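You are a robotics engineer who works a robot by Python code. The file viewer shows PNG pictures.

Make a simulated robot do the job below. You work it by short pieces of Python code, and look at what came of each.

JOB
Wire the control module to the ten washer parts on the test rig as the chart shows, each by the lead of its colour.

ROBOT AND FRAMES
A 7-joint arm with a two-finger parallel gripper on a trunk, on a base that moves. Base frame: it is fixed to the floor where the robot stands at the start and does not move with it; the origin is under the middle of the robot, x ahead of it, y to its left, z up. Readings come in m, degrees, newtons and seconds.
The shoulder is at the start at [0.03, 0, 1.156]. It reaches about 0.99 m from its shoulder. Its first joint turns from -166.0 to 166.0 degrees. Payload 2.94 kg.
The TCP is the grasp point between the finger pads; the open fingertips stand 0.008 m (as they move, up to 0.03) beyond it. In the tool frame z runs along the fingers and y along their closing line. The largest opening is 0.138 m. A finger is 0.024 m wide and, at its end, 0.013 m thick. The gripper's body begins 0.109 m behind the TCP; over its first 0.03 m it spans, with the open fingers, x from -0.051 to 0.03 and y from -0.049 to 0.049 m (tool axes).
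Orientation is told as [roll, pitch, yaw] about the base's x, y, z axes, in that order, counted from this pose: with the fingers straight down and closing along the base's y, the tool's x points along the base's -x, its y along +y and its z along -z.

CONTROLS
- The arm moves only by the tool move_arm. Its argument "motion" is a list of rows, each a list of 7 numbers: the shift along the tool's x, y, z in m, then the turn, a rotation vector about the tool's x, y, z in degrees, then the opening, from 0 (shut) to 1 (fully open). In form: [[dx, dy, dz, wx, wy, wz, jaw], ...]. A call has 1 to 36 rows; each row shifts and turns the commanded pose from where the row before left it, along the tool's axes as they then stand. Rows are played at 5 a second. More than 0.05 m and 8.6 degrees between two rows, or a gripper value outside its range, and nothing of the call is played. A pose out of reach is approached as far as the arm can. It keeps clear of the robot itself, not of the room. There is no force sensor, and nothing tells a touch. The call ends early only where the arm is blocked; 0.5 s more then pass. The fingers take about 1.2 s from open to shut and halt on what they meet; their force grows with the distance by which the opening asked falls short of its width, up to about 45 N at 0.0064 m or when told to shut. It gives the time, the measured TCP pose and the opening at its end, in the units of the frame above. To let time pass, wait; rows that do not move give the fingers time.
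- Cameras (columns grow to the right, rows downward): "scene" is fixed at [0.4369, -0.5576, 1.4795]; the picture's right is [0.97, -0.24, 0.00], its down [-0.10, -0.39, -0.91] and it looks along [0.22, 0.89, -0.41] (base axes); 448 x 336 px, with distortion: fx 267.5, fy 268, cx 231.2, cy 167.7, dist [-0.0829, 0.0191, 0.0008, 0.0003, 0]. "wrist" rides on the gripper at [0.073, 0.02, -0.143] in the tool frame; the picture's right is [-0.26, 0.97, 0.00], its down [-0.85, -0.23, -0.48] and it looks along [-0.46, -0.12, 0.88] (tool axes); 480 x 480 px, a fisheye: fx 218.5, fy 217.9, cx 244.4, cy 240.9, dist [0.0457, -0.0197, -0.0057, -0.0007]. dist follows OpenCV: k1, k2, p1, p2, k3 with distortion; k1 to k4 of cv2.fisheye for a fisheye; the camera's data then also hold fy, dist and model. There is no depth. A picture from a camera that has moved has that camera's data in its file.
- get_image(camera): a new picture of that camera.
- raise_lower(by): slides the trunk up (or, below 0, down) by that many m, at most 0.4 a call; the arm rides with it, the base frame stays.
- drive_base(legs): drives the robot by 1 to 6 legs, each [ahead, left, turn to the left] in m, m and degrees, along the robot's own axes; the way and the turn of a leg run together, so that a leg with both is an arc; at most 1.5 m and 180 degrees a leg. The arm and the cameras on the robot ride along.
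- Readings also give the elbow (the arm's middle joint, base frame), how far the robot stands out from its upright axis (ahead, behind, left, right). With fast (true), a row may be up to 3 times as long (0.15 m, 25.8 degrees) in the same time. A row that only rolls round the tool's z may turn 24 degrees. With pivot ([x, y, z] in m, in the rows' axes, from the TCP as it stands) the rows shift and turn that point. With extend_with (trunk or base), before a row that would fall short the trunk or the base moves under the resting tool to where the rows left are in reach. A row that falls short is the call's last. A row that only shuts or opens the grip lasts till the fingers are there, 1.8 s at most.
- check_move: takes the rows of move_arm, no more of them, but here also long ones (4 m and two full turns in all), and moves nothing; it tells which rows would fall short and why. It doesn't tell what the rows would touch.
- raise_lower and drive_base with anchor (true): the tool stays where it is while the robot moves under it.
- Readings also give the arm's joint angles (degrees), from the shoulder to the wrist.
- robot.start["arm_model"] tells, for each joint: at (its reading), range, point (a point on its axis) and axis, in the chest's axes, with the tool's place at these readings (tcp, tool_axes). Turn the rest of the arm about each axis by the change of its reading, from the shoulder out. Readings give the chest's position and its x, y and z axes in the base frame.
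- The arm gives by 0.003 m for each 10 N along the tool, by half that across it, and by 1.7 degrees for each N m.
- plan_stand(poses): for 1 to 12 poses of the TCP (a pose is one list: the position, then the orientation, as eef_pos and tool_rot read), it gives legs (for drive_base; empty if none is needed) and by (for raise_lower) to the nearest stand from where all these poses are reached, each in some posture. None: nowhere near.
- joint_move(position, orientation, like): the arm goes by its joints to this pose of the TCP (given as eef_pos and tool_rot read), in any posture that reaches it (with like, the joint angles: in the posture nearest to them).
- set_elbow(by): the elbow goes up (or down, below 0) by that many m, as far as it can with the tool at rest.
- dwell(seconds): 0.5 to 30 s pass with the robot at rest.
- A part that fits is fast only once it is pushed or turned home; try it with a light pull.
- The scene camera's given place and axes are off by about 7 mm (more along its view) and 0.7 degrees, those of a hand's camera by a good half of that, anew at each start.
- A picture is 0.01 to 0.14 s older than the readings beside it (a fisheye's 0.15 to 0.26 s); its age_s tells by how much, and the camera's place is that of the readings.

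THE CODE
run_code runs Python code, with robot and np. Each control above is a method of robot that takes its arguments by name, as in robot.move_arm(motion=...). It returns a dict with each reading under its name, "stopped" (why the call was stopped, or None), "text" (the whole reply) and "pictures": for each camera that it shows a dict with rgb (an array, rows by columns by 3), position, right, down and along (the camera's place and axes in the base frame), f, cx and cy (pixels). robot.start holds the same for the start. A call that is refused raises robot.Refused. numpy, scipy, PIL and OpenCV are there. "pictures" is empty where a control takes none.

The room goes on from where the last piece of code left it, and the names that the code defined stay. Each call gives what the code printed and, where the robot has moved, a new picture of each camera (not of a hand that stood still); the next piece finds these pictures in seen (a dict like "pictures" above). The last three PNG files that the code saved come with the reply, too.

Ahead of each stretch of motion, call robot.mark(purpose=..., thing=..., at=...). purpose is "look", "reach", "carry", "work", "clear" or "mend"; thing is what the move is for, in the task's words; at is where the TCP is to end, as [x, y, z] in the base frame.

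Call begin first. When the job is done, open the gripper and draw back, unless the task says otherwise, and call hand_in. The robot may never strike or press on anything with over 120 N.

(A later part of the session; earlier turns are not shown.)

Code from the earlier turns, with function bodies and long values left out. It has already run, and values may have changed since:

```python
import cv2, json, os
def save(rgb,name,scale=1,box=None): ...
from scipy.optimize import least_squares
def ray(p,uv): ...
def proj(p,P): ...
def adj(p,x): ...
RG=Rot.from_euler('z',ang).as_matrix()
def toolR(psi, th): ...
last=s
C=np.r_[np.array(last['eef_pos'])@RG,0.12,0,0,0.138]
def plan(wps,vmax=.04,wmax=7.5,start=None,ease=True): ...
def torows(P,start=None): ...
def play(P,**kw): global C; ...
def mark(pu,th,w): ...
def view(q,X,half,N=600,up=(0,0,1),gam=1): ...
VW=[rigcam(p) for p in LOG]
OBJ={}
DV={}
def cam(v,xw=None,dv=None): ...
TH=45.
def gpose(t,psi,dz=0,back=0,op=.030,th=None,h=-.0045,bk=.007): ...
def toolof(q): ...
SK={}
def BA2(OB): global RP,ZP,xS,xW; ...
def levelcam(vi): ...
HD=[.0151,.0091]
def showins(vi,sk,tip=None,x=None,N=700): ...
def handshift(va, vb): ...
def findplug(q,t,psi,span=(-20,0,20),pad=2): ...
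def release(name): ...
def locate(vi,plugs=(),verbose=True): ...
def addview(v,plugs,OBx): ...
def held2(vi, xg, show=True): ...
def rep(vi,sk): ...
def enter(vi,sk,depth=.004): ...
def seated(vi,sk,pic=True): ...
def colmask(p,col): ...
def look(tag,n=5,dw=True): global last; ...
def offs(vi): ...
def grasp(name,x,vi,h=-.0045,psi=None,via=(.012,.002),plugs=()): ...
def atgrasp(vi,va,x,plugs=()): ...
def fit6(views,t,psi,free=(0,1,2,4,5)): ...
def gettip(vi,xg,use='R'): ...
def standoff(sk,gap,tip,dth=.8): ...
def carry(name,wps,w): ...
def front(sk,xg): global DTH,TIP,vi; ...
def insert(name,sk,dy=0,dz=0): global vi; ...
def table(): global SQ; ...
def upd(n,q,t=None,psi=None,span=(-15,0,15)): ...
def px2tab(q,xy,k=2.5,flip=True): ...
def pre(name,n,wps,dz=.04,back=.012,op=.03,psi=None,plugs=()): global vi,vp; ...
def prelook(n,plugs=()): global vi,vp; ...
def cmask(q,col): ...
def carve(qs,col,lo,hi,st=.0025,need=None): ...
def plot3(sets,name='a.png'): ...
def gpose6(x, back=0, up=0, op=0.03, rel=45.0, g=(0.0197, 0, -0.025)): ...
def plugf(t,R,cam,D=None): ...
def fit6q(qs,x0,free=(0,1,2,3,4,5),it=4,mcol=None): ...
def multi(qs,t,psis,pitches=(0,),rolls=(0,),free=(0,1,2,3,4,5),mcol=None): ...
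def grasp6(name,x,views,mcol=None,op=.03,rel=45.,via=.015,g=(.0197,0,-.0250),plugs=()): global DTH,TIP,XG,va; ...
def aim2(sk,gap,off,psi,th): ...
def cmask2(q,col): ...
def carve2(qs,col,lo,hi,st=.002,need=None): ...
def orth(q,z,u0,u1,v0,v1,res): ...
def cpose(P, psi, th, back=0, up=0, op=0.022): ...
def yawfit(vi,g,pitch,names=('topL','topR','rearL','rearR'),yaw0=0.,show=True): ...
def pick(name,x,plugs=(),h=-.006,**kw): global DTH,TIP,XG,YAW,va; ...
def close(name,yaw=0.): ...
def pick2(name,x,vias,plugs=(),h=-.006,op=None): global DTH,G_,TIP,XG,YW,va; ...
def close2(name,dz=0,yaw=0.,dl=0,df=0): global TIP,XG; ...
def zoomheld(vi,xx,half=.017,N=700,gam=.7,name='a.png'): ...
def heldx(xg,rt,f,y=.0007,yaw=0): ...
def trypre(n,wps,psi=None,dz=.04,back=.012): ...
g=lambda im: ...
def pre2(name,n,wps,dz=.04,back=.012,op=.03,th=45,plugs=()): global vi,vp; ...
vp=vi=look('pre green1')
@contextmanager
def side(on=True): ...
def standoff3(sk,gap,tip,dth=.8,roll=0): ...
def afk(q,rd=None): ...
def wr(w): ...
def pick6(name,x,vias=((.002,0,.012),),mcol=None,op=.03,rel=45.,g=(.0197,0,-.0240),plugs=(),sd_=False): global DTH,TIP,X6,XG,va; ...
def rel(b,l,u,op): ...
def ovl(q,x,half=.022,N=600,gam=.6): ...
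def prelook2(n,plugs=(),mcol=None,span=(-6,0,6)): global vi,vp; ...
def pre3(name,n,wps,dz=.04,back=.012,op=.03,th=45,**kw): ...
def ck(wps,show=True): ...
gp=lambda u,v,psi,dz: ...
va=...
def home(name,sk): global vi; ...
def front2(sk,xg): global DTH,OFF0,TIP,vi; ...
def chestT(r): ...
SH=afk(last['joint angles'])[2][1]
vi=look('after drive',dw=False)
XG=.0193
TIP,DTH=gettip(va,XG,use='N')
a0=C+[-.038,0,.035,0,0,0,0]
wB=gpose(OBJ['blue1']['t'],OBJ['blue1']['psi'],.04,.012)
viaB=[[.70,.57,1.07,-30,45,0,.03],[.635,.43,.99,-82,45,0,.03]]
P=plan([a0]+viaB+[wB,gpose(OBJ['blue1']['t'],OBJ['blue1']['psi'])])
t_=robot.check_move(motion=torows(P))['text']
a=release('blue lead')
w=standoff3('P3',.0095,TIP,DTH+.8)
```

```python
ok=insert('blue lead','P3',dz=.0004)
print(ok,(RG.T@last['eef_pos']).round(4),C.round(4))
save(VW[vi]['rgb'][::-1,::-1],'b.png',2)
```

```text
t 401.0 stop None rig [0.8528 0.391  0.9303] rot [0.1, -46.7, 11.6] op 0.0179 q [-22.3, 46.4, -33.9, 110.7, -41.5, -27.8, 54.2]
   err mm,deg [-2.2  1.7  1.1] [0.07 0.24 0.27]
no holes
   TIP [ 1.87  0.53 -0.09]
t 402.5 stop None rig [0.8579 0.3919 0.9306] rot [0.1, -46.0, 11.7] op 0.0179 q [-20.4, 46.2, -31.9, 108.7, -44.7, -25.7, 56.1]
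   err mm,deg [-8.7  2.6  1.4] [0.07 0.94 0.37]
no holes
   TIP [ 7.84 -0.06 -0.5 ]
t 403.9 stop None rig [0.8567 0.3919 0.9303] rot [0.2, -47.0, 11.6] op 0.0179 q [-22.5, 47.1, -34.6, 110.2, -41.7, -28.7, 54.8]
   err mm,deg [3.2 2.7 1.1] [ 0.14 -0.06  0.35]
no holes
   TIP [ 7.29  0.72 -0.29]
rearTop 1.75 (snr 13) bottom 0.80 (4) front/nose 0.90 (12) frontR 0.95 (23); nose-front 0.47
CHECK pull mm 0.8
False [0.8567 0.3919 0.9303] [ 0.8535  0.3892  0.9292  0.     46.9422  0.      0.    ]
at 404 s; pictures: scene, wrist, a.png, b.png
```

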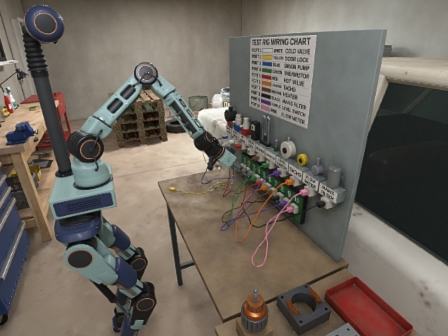

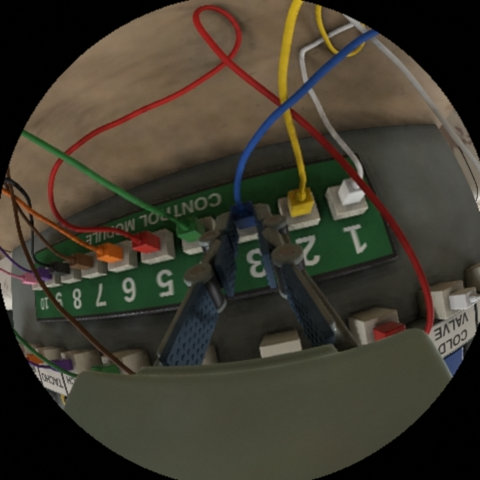

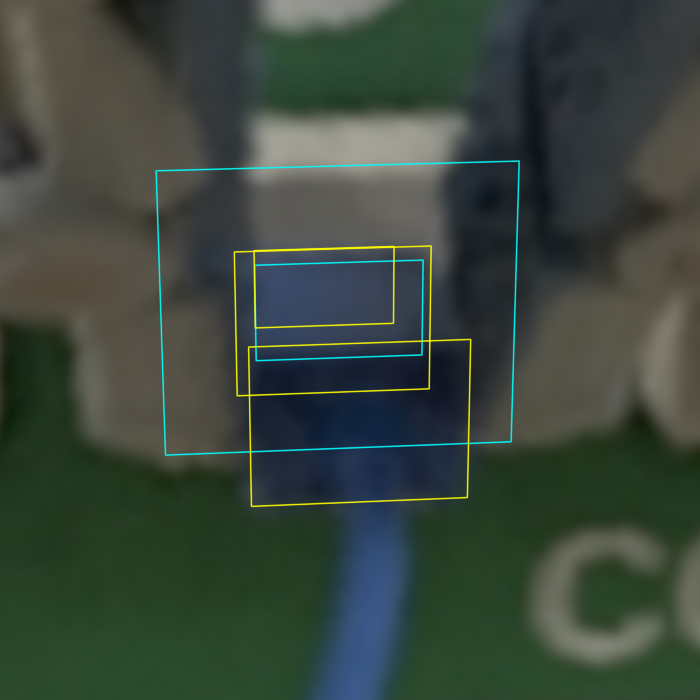

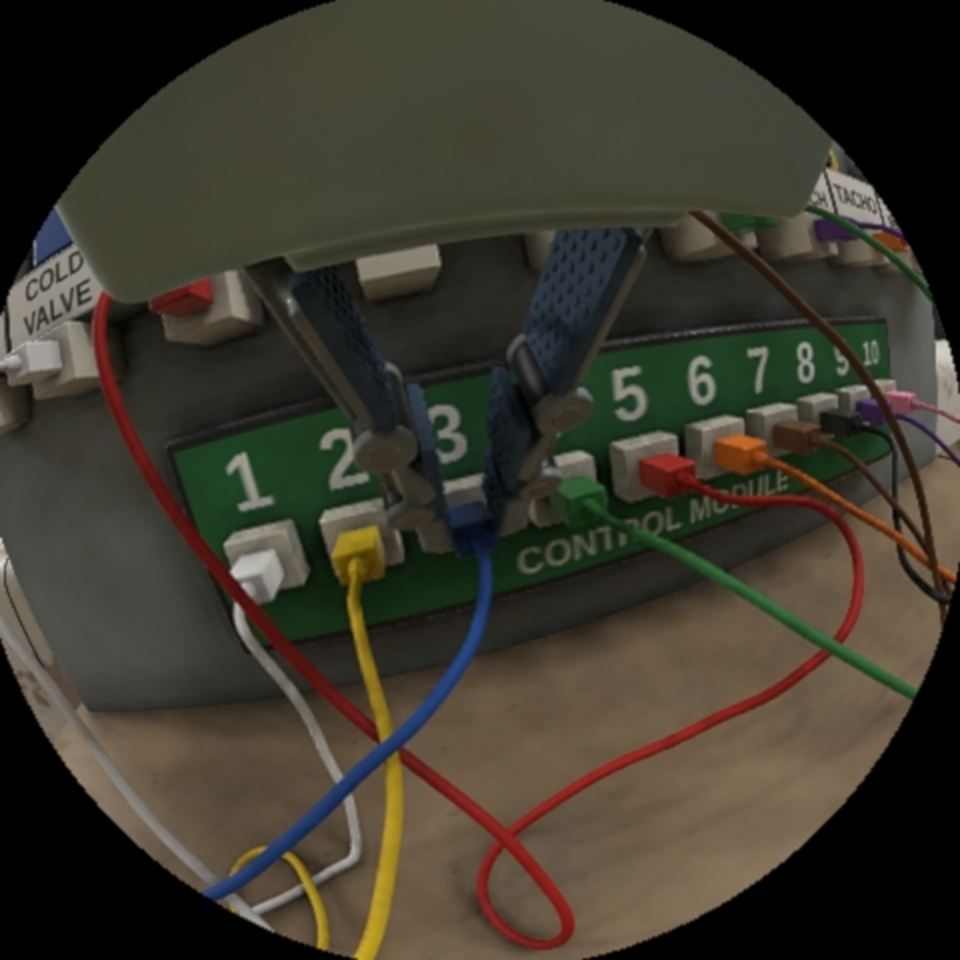

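```python
def gray(q): return cv2.GaussianBlur(q['f32'].astype(np.float32).mean(-1),(0,0),.7)
def relpose(i,j):
    qa,qb=cam(i),cam(j);Ia,Ib=gray(qa),gray(qb)
    # track corners on the board, back-project on the module's face, solve the pose of j
    m=np.zeros((480,480),np.uint8)
    pts=proj(qa,np.array([[.905,vv,zz] for vv,zz in((.52,.885),(.52,.97),(.05,.97),(.05,.885))]+[[.905,.3,.885]]))
    grid_=np.array([[.905,vv,zz] for vv in np.arange(.06,.52,.003) for zz in np.arange(.935,.972,.002)]+[[.905,vv,zz] for vv in np.arange(.15,.36,.003) for zz in np.arange(.865,.885,.002)])
    for p_ in proj(qa,grid_).round().astype(int):
        if 0<=p_[0]<480 and 0<=p_[1]<480: m[p_[1],p_[0]]=1
    m=cv2.dilate(m,np.ones((3,3),np.uint8));m[190:400,170:330]=0
    A8,B8=[np.clip(I*1.3,0,255).astype(np.uint8) for I in(Ia,Ib)]
    p0=cv2.goodFeaturesToTrack(A8,120,.03,4,mask=m)
    X=[]
    for p_ in p0[:,0]:
        d=ray(qa,p_);d=d[1] if isinstance(d,tuple) else d;X.append(qa['position']+d*(.905-qa['position'][0])/d[0])
    X=np.array(X);g=proj(qb,X).astype(np.float32)[:,None]
    p1,st,er=cv2.calcOpticalFlowPyrLK(A8,B8,p0,g.copy(),winSize=(11,11),maxLevel=1,flags=cv2.OPTFLOW_USE_INITIAL_FLOW)
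    k=st[:,0]>0
    o=least_squares(lambda d:np.r_[((proj(adj(qb,d),X[k])-p1[k,0])/.15).ravel(),d[:3]/.003,d[3:]/.003],np.zeros(6),x_scale=.001,loss='cauchy')
    q2=adj(qb,o.x);pa,Ra=toolof(qa);pb,Rb=toolof(q2);T_=toolR(0,TH).T@np.array([.02,0,-.025])
    print(i,j,k.sum(),'plug moved mm',(((pb+Rb@T_)-(pa+Ra@T_))*1e3).round(2),'res',np.median(abs(o.fun[:-6])).round(2)*.15)
n_=len(VW);print([(i,VW[i]['tag']) for i in range(135,n_)])
relpose(138,139);relpose(137,138);relpose(n_-2,n_-1);relpose(n_-3,n_-2);relpose(n_-4,n_-2);relpose(136,138)
```

```text
[(135, 'at yellow lead'), (136, 'front P2'), (137, 'in P2'), (138, 'seat P2'), (139, 'pull P2'), (140, 'pre blue0'), (141, 'at blue lead'), (142, 'front drain'), (143, 'in drain'), (144, 'seat drain'), (145, 'pull drain'), (146, 'pre blue1'), (147, 'at blue lead'), (148, 'front P3'), (149, 'in P3'), (150, 'seat P3'), (151, 'pull P3')]
138 139 76 plug moved mm [-0.64  0.18 -0.24] res 0.075
137 138 75 plug moved mm [ 4.49 -0.12  0.16] res 0.09
150 151 79 plug moved mm [-0.16  0.03 -0.21] res 0.09
149 150 68 plug moved mm [ 5.21 -0.29  0.33] res 0.1095
148 150 60 plug moved mm [15.74 -0.84  0.09] res 0.15
136 138 66 plug moved mm [16.47 -0.57  1.  ] res 0.0915
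at 404 s; pictures: none, as the robot has not moved
```

```python
T=table()
o1=upd('yellow1',SQ,t=[.54,.592,ZP],psi=130,span=(-20,-10,0,10,20))
xa,c,sd,oa=multi([SQ],OBJ['yellow1']['t'],[115,125,135],free=(0,1,5))
with side(): xb,c,sd,obb=multi([SQ],OBJ['yellow1']['t']+[0,0,.002],[115,125,135],free=(0,1,5));pb=obb[0].pic(350)
save(np.hstack([oa[0].pic(350),pb]),'a.png')
save(view(SQ,np.array([.68,.52,.86]),.22,900,gam=.9)['rgb'],'b.png')
a0=C+[-.038,0,.035,0,0,0,0];a0[6]=.03
wY=gpose(OBJ['yellow1']['t'],OBJ['yellow1']['psi'],.04,.012);print(wY.round(3))
viaY=[[.73,.43,1.0,20,45,0,.03],[.635,.51,.97,80,45,0,.03]]
for w_ in viaY+[wY]: print(wr(np.array(w_)).round(3),np.linalg.norm(wr(np.array(w_))-SH).round(3))
ck([a0]+viaY+[wY,gpose(OBJ['yellow1']['t'],OBJ['yellow1']['psi'])])
```

```text
yellow1 [  0.5415   0.5867 135.4258] 17 [0.0005 0.0007 2.7752]
    [  0.5412   0.586    0.8088   0.       0.     131.    ] 22.5
    [  0.5413   0.5869   0.8088   0.       0.     132.813 ] 22.9
    [  0.5423   0.5856   0.8088   0.       0.     136.3432] 24.5
    [  0.539    0.5792   0.8108   0.       0.     130.1883] 22.6
    [  0.5395   0.579    0.8108   0.       0.     133.4194] 24.4
    [  0.5392   0.5796   0.8108   0.       0.     132.8426] 24.6
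[  0.564   0.564   0.874 135.426  45.      0.      0.03 ]
[0.549 0.364 1.192] 0.359
[0.602 0.321 1.162] 0.417
[0.701 0.429 1.066] 0.51
20 every row is in reach
at 404 s; pictures: scene, wrist, a.png, b.png
```

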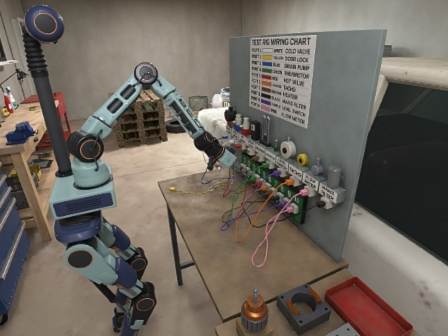

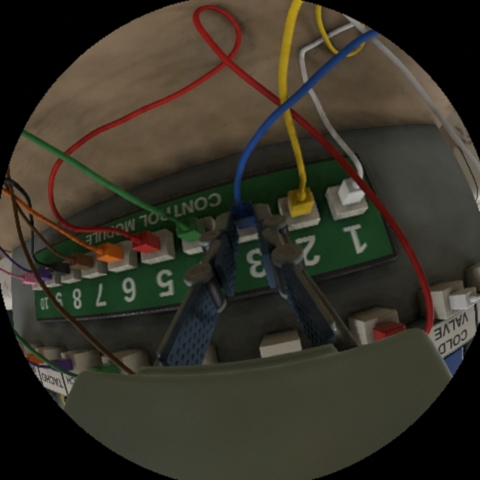

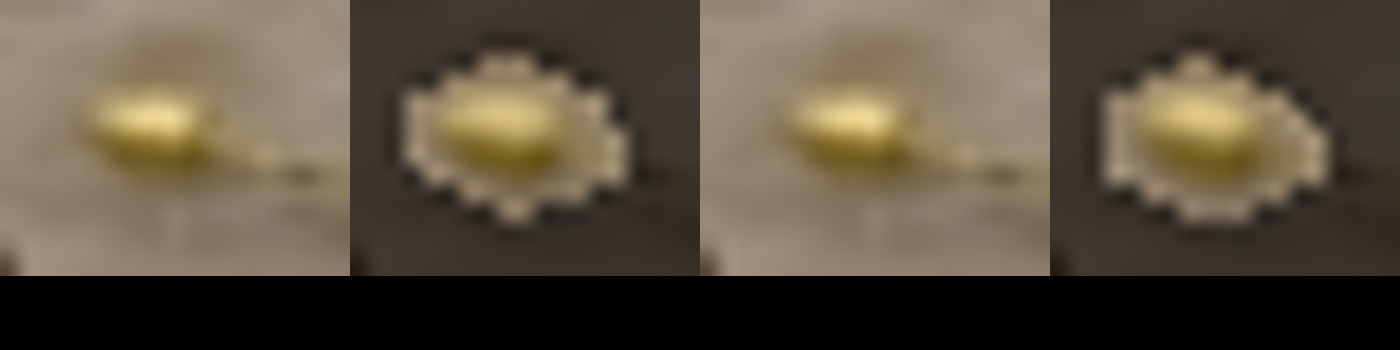

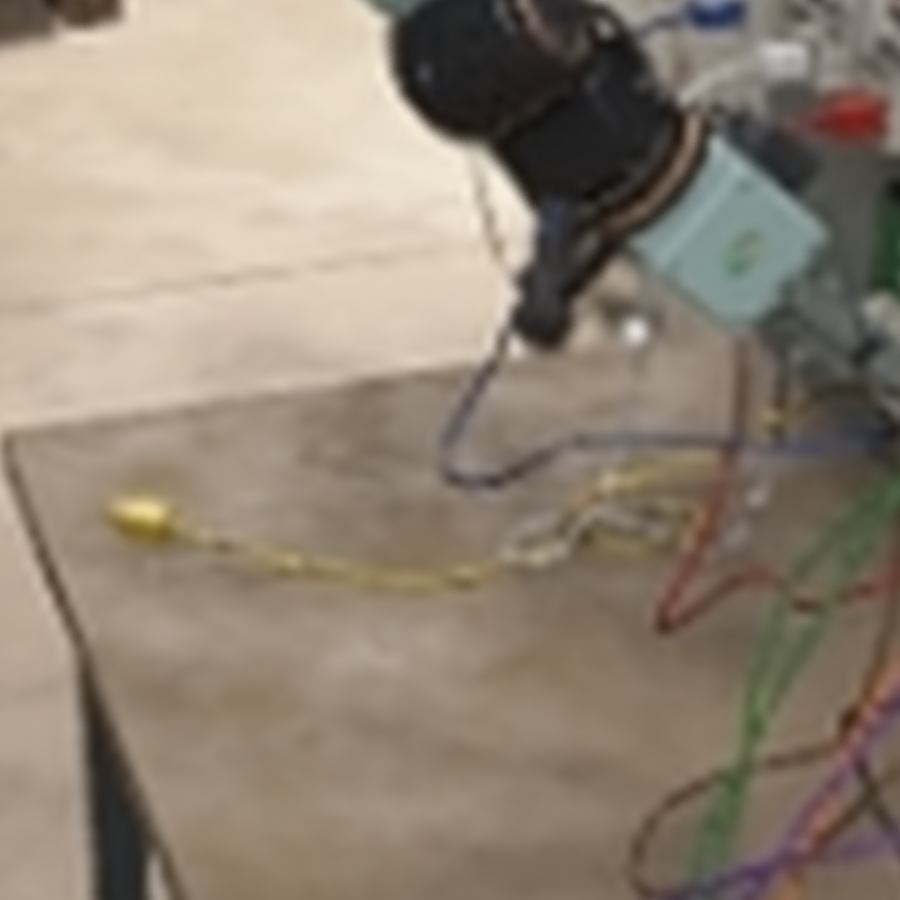

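```python
OBJ['yellow1']['psi']=133.
a=release('blue lead')
xa,xb=pre3('yellow lead','yellow1',[a]+viaY,span=(-8,0,8))
```

```text
t 405.2 stop None rig [0.8558 0.3895 0.9309] rot [0.2, -47.2, 11.5] op 0.0295 q [-22.5, 47.0, -34.6, 110.4, -41.6, -28.8, 54.7]
   err mm,deg [0.3 0.3 1.7] [ 0.14 -0.26  0.25]
t 410.0 stop None rig [0.5648 0.5646 0.8767] rot [-0.4, -45.1, 144.9] op 0.0301 q [-17.7, 53.6, -24.1, 100.8, -130.5, -77.5, 10.0]
   err mm,deg [1.7 1.1 2.7] [ 0.27 -0.14  0.22]
no loc
 flat
    [  0.5384   0.5909   0.8088  -0.8172   0.0908 129.9189] 43.5
    [  0.5382   0.5907   0.8088   1.2021  -0.2925 130.4213] 43.7
    [  0.5383   0.5907   0.8088   1.0823  -0.1981 130.4112] 44.0
 side
    [  0.5421   0.5852   0.8107  -2.5226   1.8329 131.1788] 118.6
    [  0.5431   0.586    0.8107 -11.3892   5.7884 137.2604] 161.4
    [  0.542    0.5848   0.8107   1.1044   3.0295 125.6977] 177.7
at 410 s; pictures: scene, wrist, a.png, b.png
```

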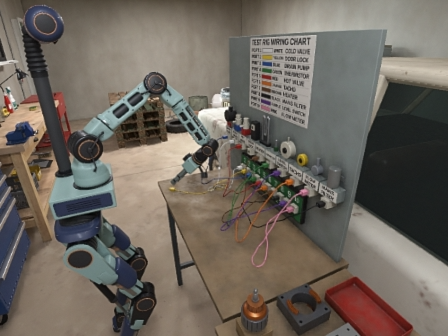

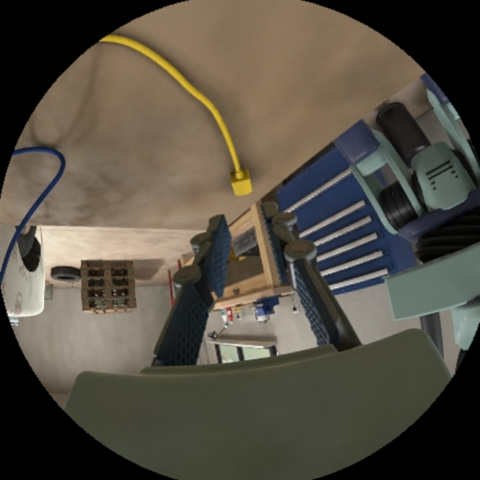

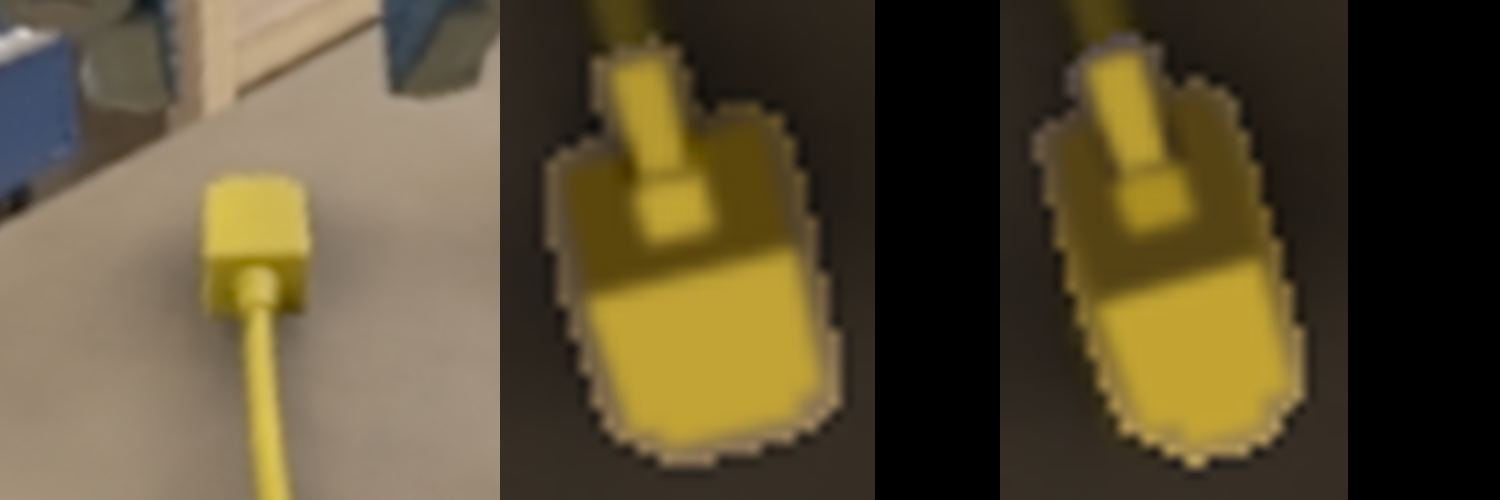

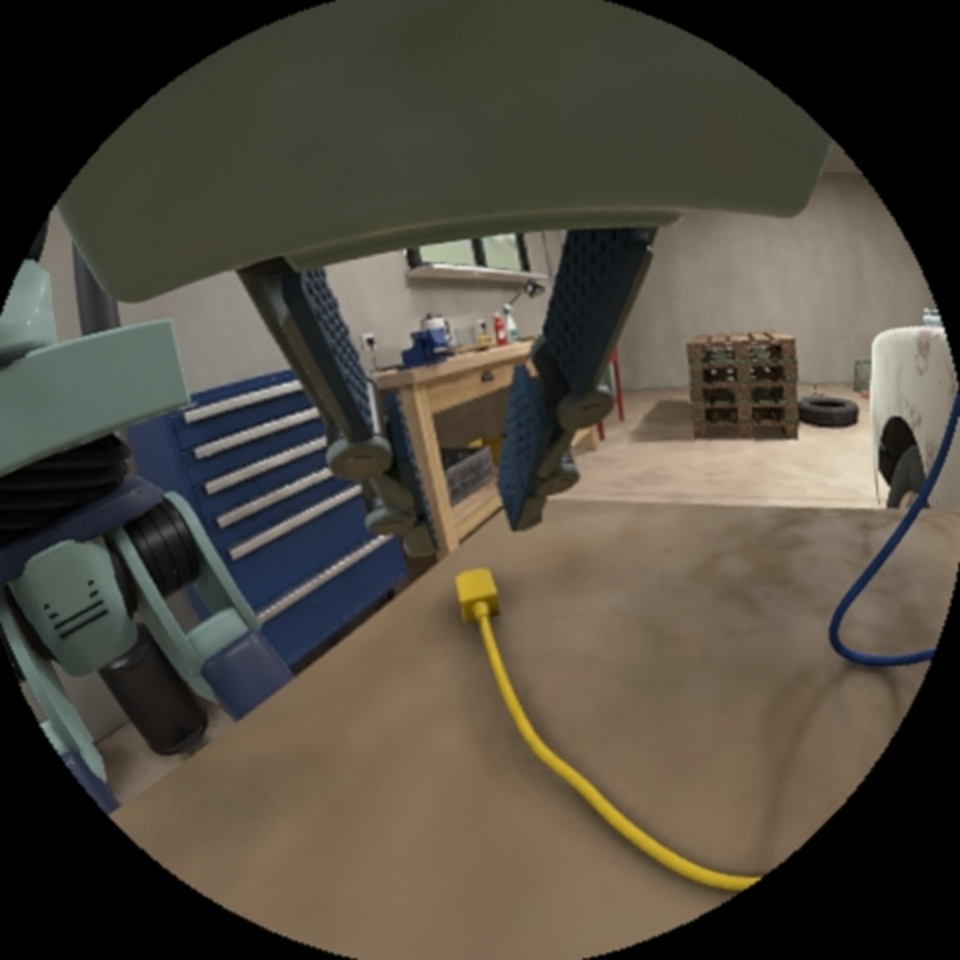

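```python
print(offs(vp)*1e3)
r_=pick6('yellow lead',[.5391,.5897,ZP,0,0,130.2],g=(.0197,.0005,-.0238))
print(XG,TIP,DTH,offs(va)*1e3)
```

```text
[2.4608 2.2341 3.4831]
t 411.7 stop None rig [0.5498 0.574  0.833 ] rot [-0.2, -45.2, 141.9] op 0.0296 q [-17.2, 57.4, -22.0, 103.4, -125.9, -72.2, 7.5]
   err mm,deg [0.  1.2 1.2] [0.24 0.02 0.16]
no loc
plug [  0.5399   0.5892   0.8088   0.3612  -0.0034 128.7667] 56 in jaws [ 18.2  -0.3 -24.5] from pre [ 19.1  -0.1 -24.5] rpy [ 0.5  0.1 -1.5]
   x by z reading 16.9
   x by size [ 20.1  -0.5 -25.4] 54
rearTop 1.05 (snr 24) bottom 1.40 (3) front/nose 1.00 (11) frontR 0.55 (12); nose-front 0.50
   pitch 1.2 tip [ 39.15   0.7  -25.05]
0.018050780303730213 [ 0.0392  0.0007 -0.025 ] 1.213893633751762 [1.6036 2.3102 1.4881]
at 412 s; pictures: scene, wrist, a.png, b.png
```

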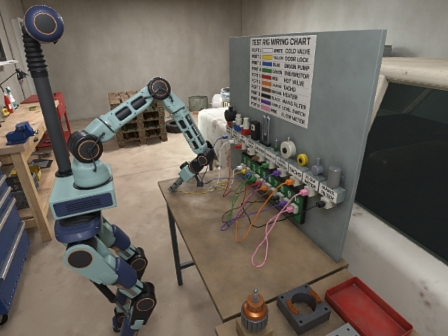

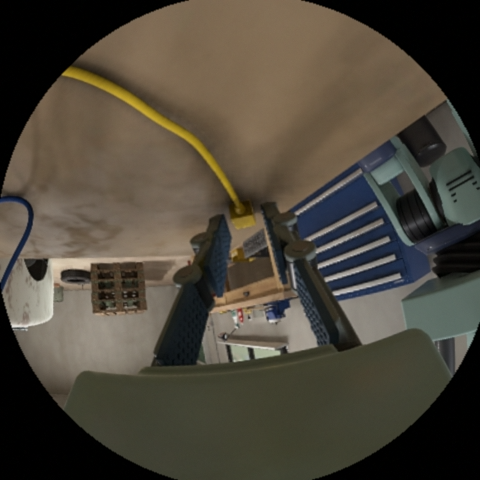

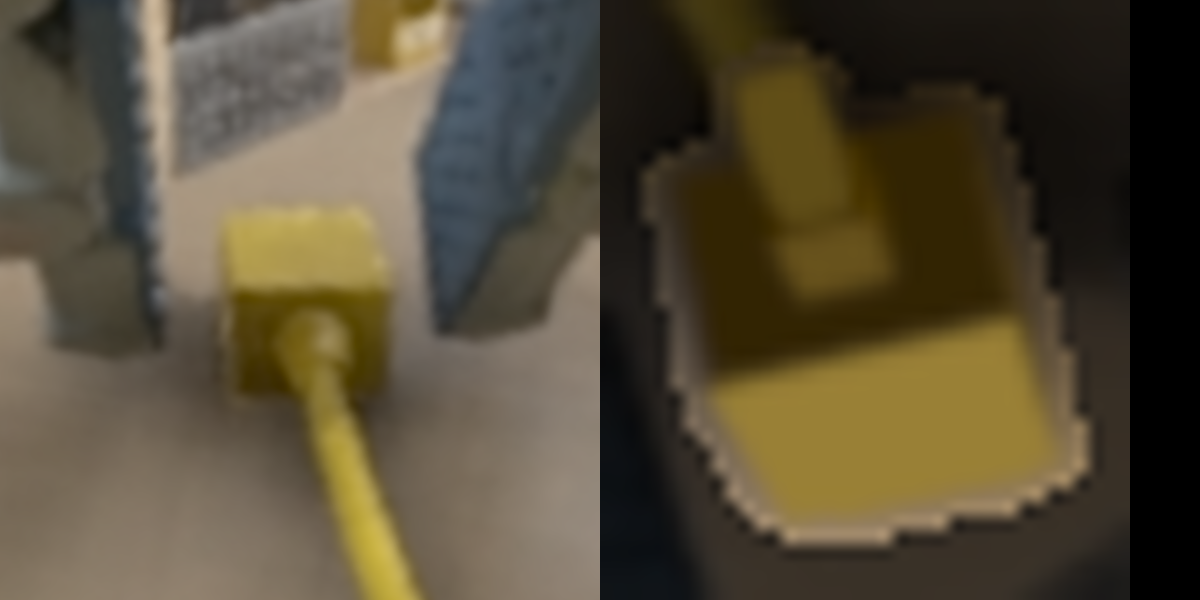

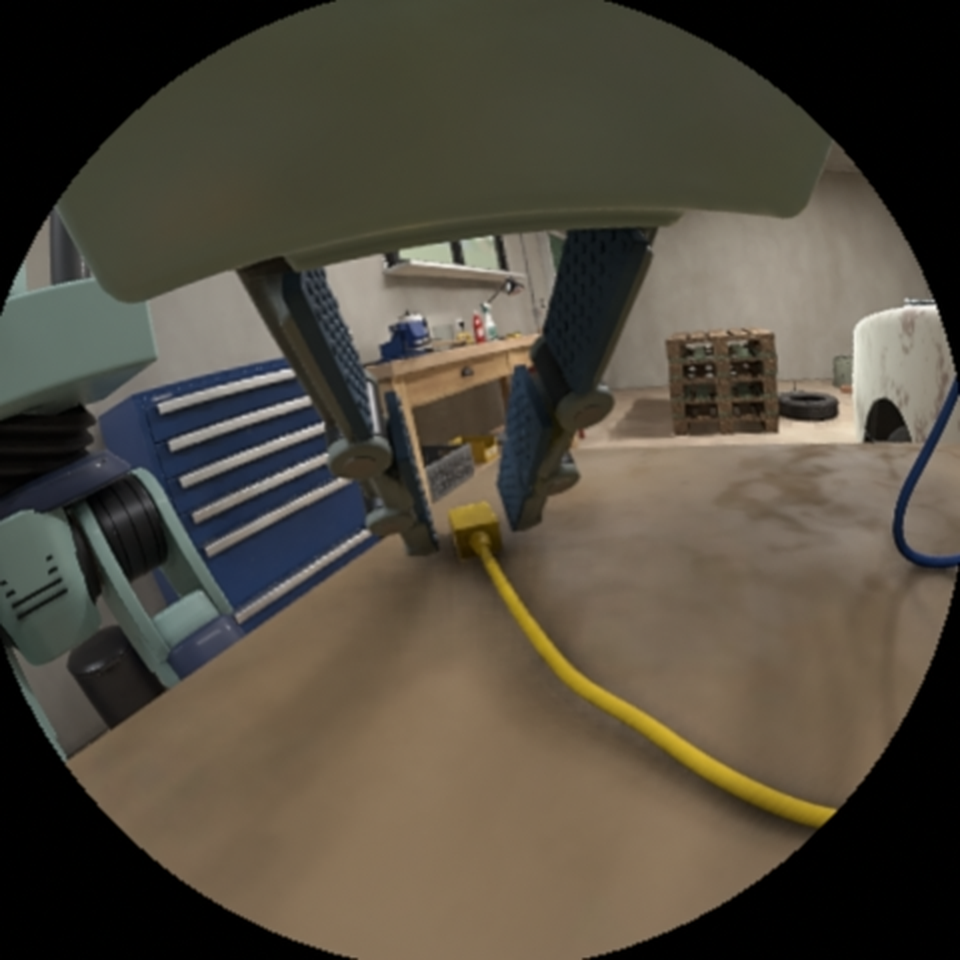

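```python
close2('yellow lead',dz=-.0004,df=-.0023,dl=-.0007,yaw=-.7)
assert .016<last['opening']<.0195
w=standoff3('door',.0095,TIP,DTH+.6);print(w.round(4))
carry('yellow lead',[C+[.003,-.004,.022,-2,0,0,0],[.595,.485,.925,88,45,0,0],[.665,.412,1.015,38,45.5,0,0],[.75,.397,1.05,8,46.2,0,0]],w)
front2('door',XG)
```

```text
t 413.0 stop None rig [0.5517 0.5718 0.8341] rot [-0.2, -45.2, 141.4] op 0.0177 q [-16.9, 57.5, -22.1, 103.2, -125.7, -72.3, 7.5]
   err mm,deg [0.1 0.6 2.7] [0.24 0.02 0.36]
opening 0.0177
[ 0.8273  0.3963  1.0502  0.     46.8139  0.      0.    ]
t 417.9 stop None rig [0.8272 0.3988 1.0514] rot [0.2, -46.8, 11.5] op 0.0177 q [-22.7, 26.1, -32.1, 114.9, -67.8, -15.3, 72.6]
   err mm,deg [-0.1  2.4  1.2] [0.14 0.01 0.25]
no holes
rearTop 1.00 (snr 11) bottom 0.25 (6) front/nose 0.35 (21) frontR 0.35 (16); nose-front 0.46
   pitch 1.6 tip [ 41.45   0.7  -25.31]
   TIP [-11.1    0.21   1.67]
   before [ 41.45   0.7  -24.65] 1.2 OFF0 0.1
at 418 s; pictures: scene, wrist, a.png, b.png, c.png
```

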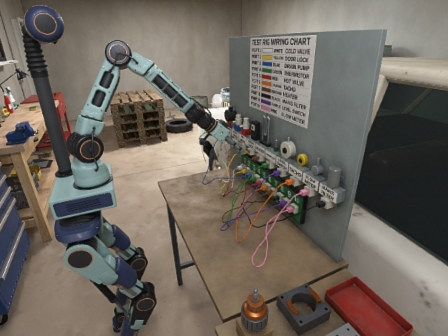

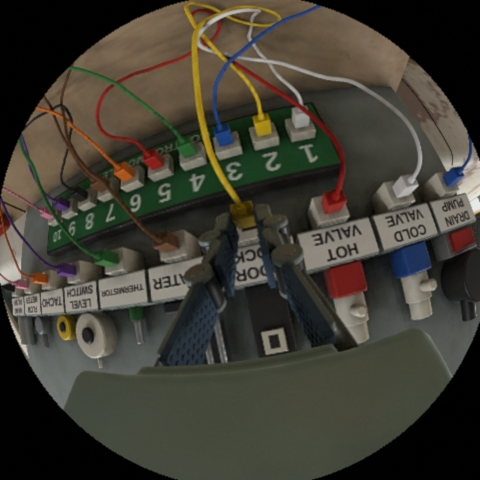

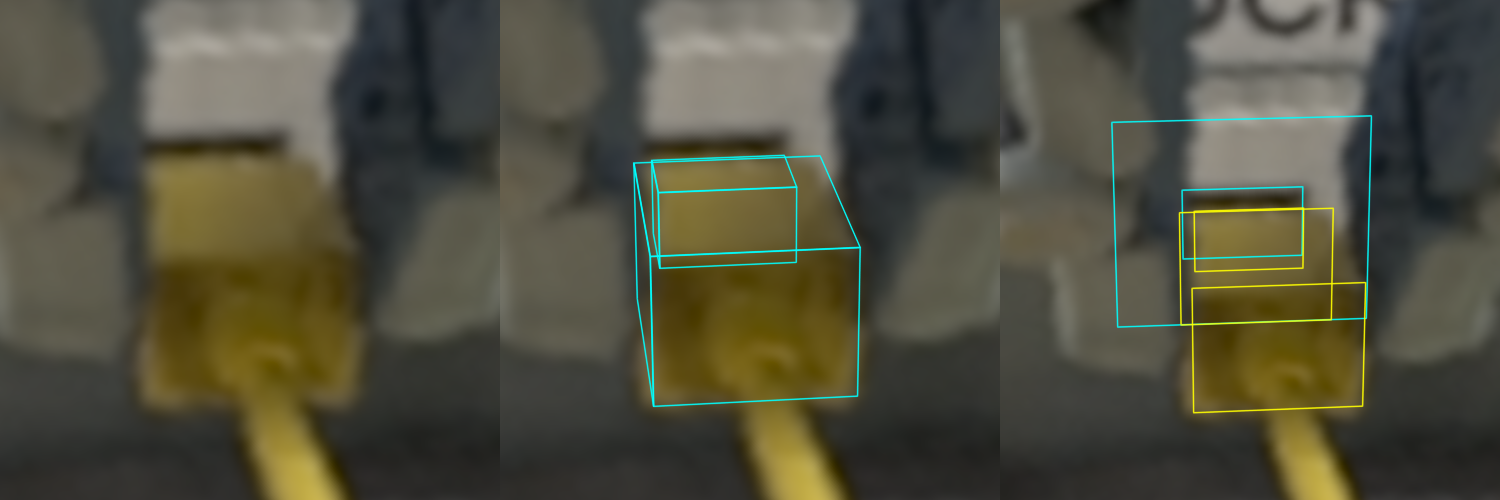

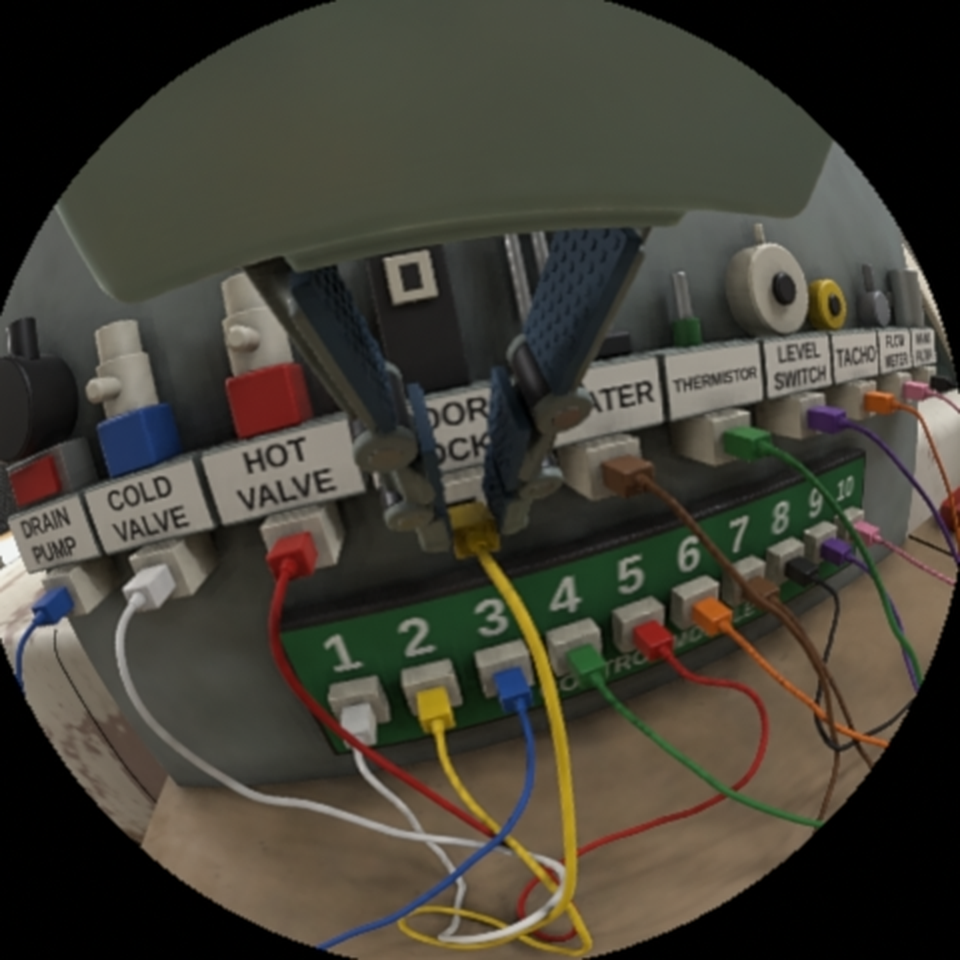

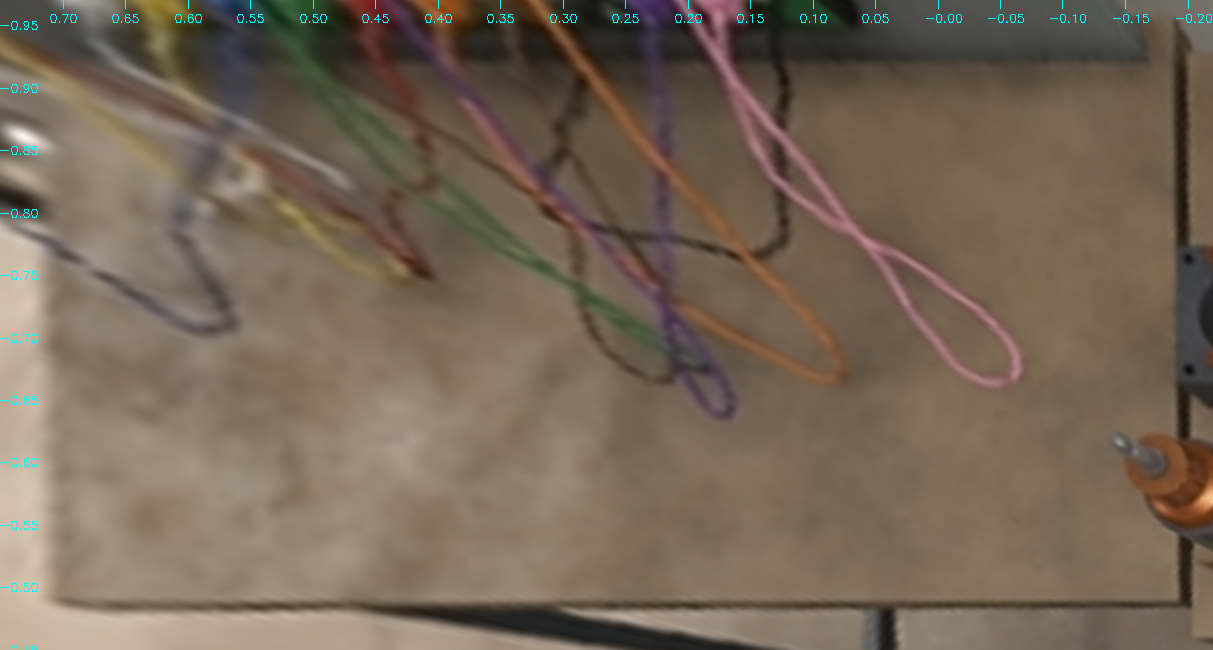

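```python
v_do=vi
def mouth(i,sk):
    lc=levelcam(i);vv=view(lc,[.0195,0,-.022],.022,500,gam=1);I=vv['rgb'].astype(float).mean(-1)
    col=I[95:160,200:260].mean(1);k=np.argmin(col);top=col[max(0,k-28):max(1,k-20)].mean();h=(top+col[k])/2
    j=k
    while col[j]<h:j-=1
    yt=95+j+(col[j]-h)/(col[j]-col[j+1])
    row=I[95+k-5:95+k-1,240:330].mean(0);lo=row[:20].mean();hi=row[65:78].mean();j=np.argmax(row>(lo+hi)/2)
    xr=240+j-1+((lo+hi)/2-row[j-1])/(row[j]-row[j-1])
    # where the camera data say that corner is
    q=cam(i);Xc=SK[sk]+[0,-HD[0]/2,HD[1]/2];p,R=toolof(q);Xl=toolR(0,TH)@R.T@(Xc-p);pc=proj(vv,Xl)
    print(i,sk,'seen',round(xr,1),round(yt,1),'pred',pc.round(1),'diff',(np.array([xr,yt])-pc).round(1),'pnp' if i in DV else '')
    return (np.clip(vv['rgb']/255,0,1)**.7*255)[60:260,130:370]
ims=[]
for i,q_ in enumerate(VW):
    if q_['tag'].startswith('front ') and abs(q_['C'][5])<1 and i>60:
        try: ims.append(mouth(i,q_['tag'][6:]))
        except Exception as e: print(i,e)
save(np.hstack(ims[-5:]),'a.png',1.5)
save(np.vstack([seated(vi,'P3'),seated(vi,'drain')]),'c.png')
```

```text
67 P1 seen 283.8 115.7 pred [282.3 113.1] diff [1.5 2.6] pnp
76 cold seen 295.1 116.0 pred [297.7 107.7] diff [-2.6  8.3] pnp
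82 P6 seen 296.7 131.1 pred [298.6 125.9] diff [-1.9  5.2] pnp
88 tacho seen 291.8 127.2 pred [291.1 125.2] diff [0.7 2. ] pnp
94 P9 seen 302.9 148.3 pred [290.4 147.9] diff [12.6  0.4] pnp
100 therm seen 293.3 103.7 pred [295.9  96.3] diff [-2.6  7.4] pnp
113 P10 seen 288.5 121.4 pred [287.3 115.6] diff [1.1 5.7] pnp
120 flow seen 289.6 115.4 pred [292.5 111.8] diff [-2.9  3.6] pnp
129 level seen 274.0 108.1 pred [273.3  96.3] diff [ 0.7 11.8] pnp
136 P2 seen 284.0 120.4 pred [285.5  95.7] diff [-1.5 24.7] 
142 drain seen 278.8 131.4 pred [281.2 125.1] diff [-2.4  6.3] pnp
148 P3 seen 292.2 128.5 pred [294.  124.7] diff [-1.8  3.8] 
154 door seen 287.9 133.3 pred [282.6 129. ] diff [5.3 4.3] 
seat P3 gap mm [3.2] +- [0.2] 57
seat drain gap mm [3.] +- [0.2] 141
at 418 s; pictures: a.png, c.png
```

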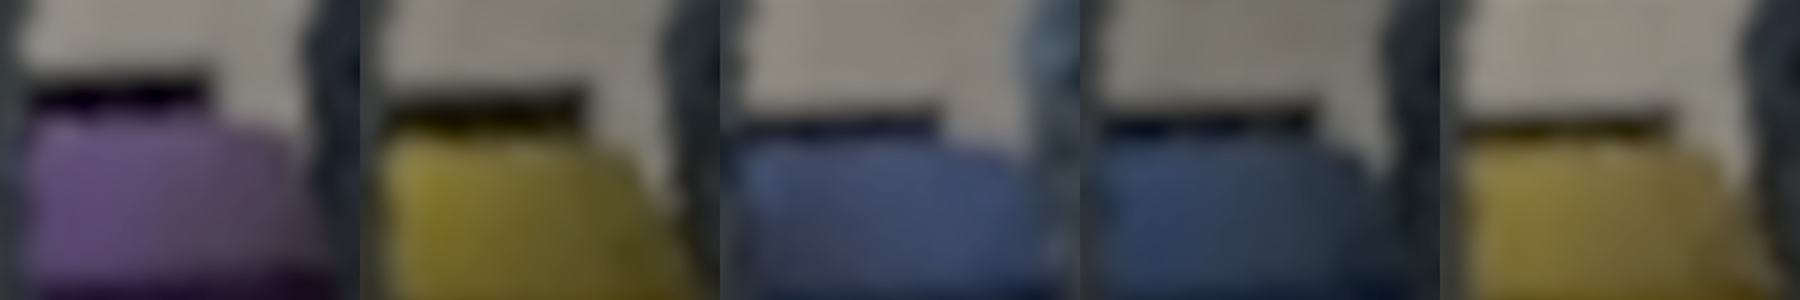

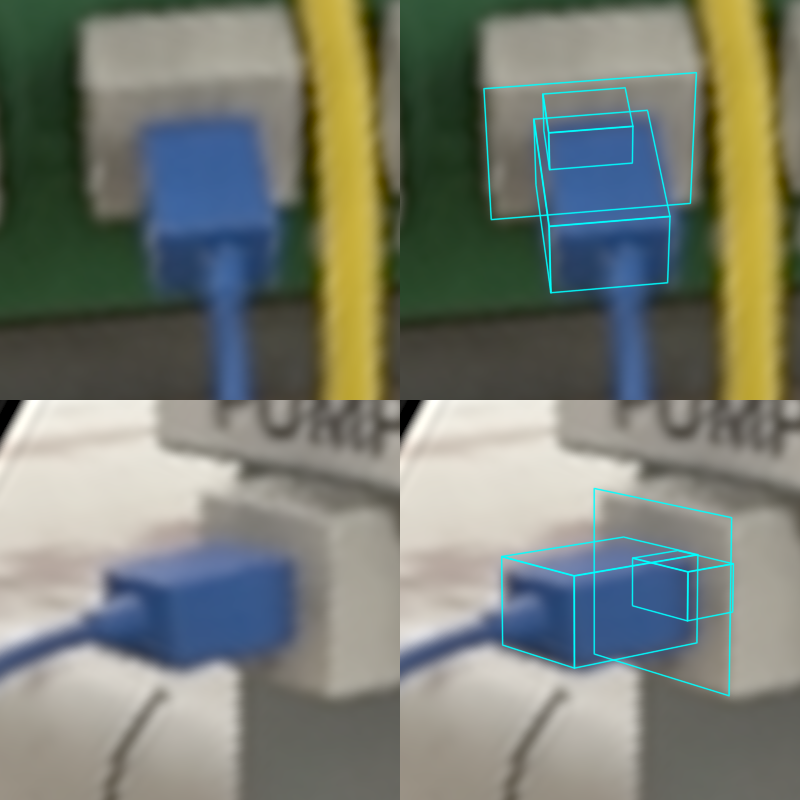

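```python
ok=insert('yellow lead','door',dy=-.0007)
print(ok,(RG.T@last['eef_pos']).round(4),C.round(4))
save(VW[vi]['rgb'][::-1,::-1],'b.png',2)
```

```text
t 419.6 stop None rig [0.8431 0.3978 1.0491] rot [0.0, -46.4, 11.4] op 0.0177 q [-19.2, 27.9, -28.5, 111.2, -75.1, -14.1, 79.7]
   err mm,deg [-2.9  2.4  0.4] [-0.    0.18 -0.  ]
no holes
   TIP [ 3.97  1.21 -0.36]
t 420.8 stop None rig [0.8487 0.3976 1.0494] rot [0.0, -46.1, 11.5] op 0.0177 q [-18.6, 28.8, -28.2, 109.6, -79.2, -14.1, 83.9]
   err mm,deg [-8.4  2.2  0.7] [-0.    0.48  0.1 ]
no holes
   TIP [ 8.02 -1.29  0.34]
t 422.2 stop None rig [0.8484 0.3975 1.049 ] rot [0.1, -46.7, 11.5] op 0.0177 q [-19.8, 28.5, -29.5, 110.8, -73.6, -14.8, 78.6]
   err mm,deg [1.7 2.1 0.3] [ 0.07 -0.12  0.17]
no holes
   TIP [ 7.71 -0.97  0.78]
rearTop 0.95 (snr 11) bottom 0.10 (5) front/nose 0.40 (10) frontR 0.55 (15); nose-front 0.46
HOLDS pull mm 1.6
True [0.8484 0.3975 1.049 ] [ 0.8467  0.3954  1.0487  0.     46.5781  0.      0.    ]
at 423 s; pictures: scene, wrist, a.png, b.png
```

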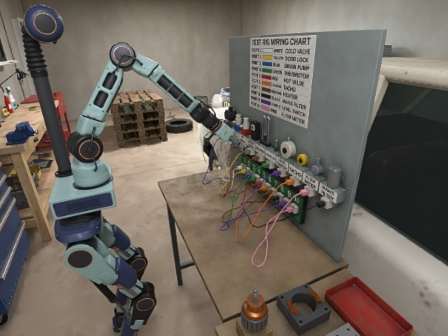

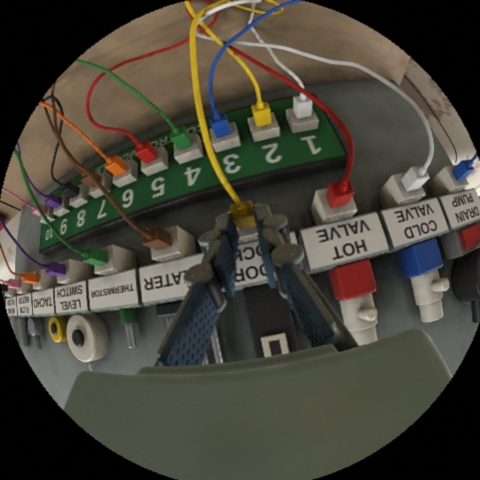

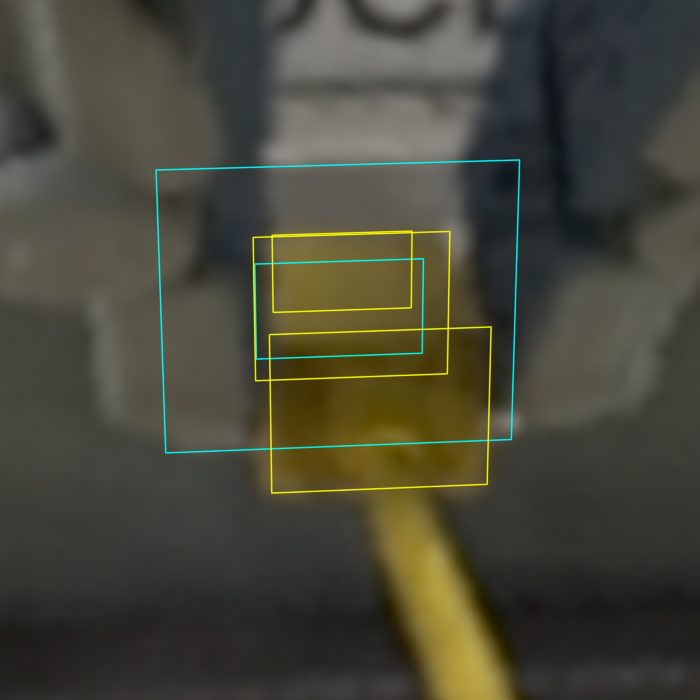

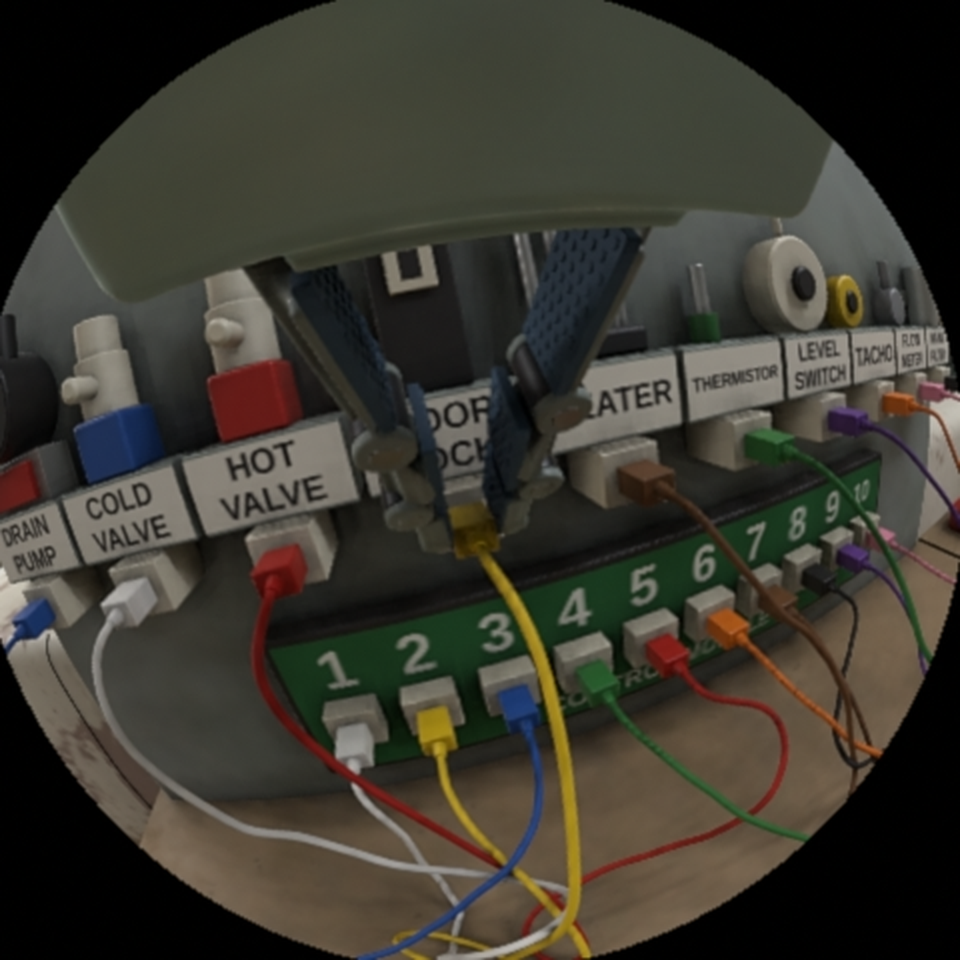

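```python
wE=np.array([.69,.26,1.13,0,45,0,.138])
w_=C.copy();w_[6]=.030;w_[0]+=.002
a=w_+[-.04,0,.035,0,0,0,0]
P=plan([a,[.745,.335,1.115,0,45.5,0,.07],wE],start=w_)
P=np.vstack([w_,w_,P]);rows=torows(P);print(np.array(rows)[:,6].round(2));t_=robot.check_move(motion=rows)['text'];print(t_);assert 'every row' in t_
mark('clear','yellow lead',wE);play(P)
vi=look('final',6);save(VW[vi]['rgb'][::-1,::-1],'b.png',3)
save(np.vstack([seated(vi,'door'),seated(vi,'P3')]),'a.png')
T=table();save(view(SQ,np.array([.86,.25,1.12]),.52,1300,gam=.9)['rgb'],'c.png')
```

```text
[0.22 0.22 0.22 0.22 0.28 0.4  0.54 0.7  0.9  1.  ]
every row is in reach
t 425.1 stop None rig [0.6914 0.2612 1.1307] rot [0.4, -45.1, 11.3] op 0.1378 q [-9.5, 3.4, -40.3, 126.1, -112.1, -25.2, 93.0]
   err mm,deg [1.4 1.2 0.7] [ 0.28 -0.1   0.18]
seat door gap mm [1.2] +- [0.2] 57
seat P3 gap mm [2.3] +- [0.2] 21
at 426 s; pictures: scene, wrist, b.png, a.png, c.png
```

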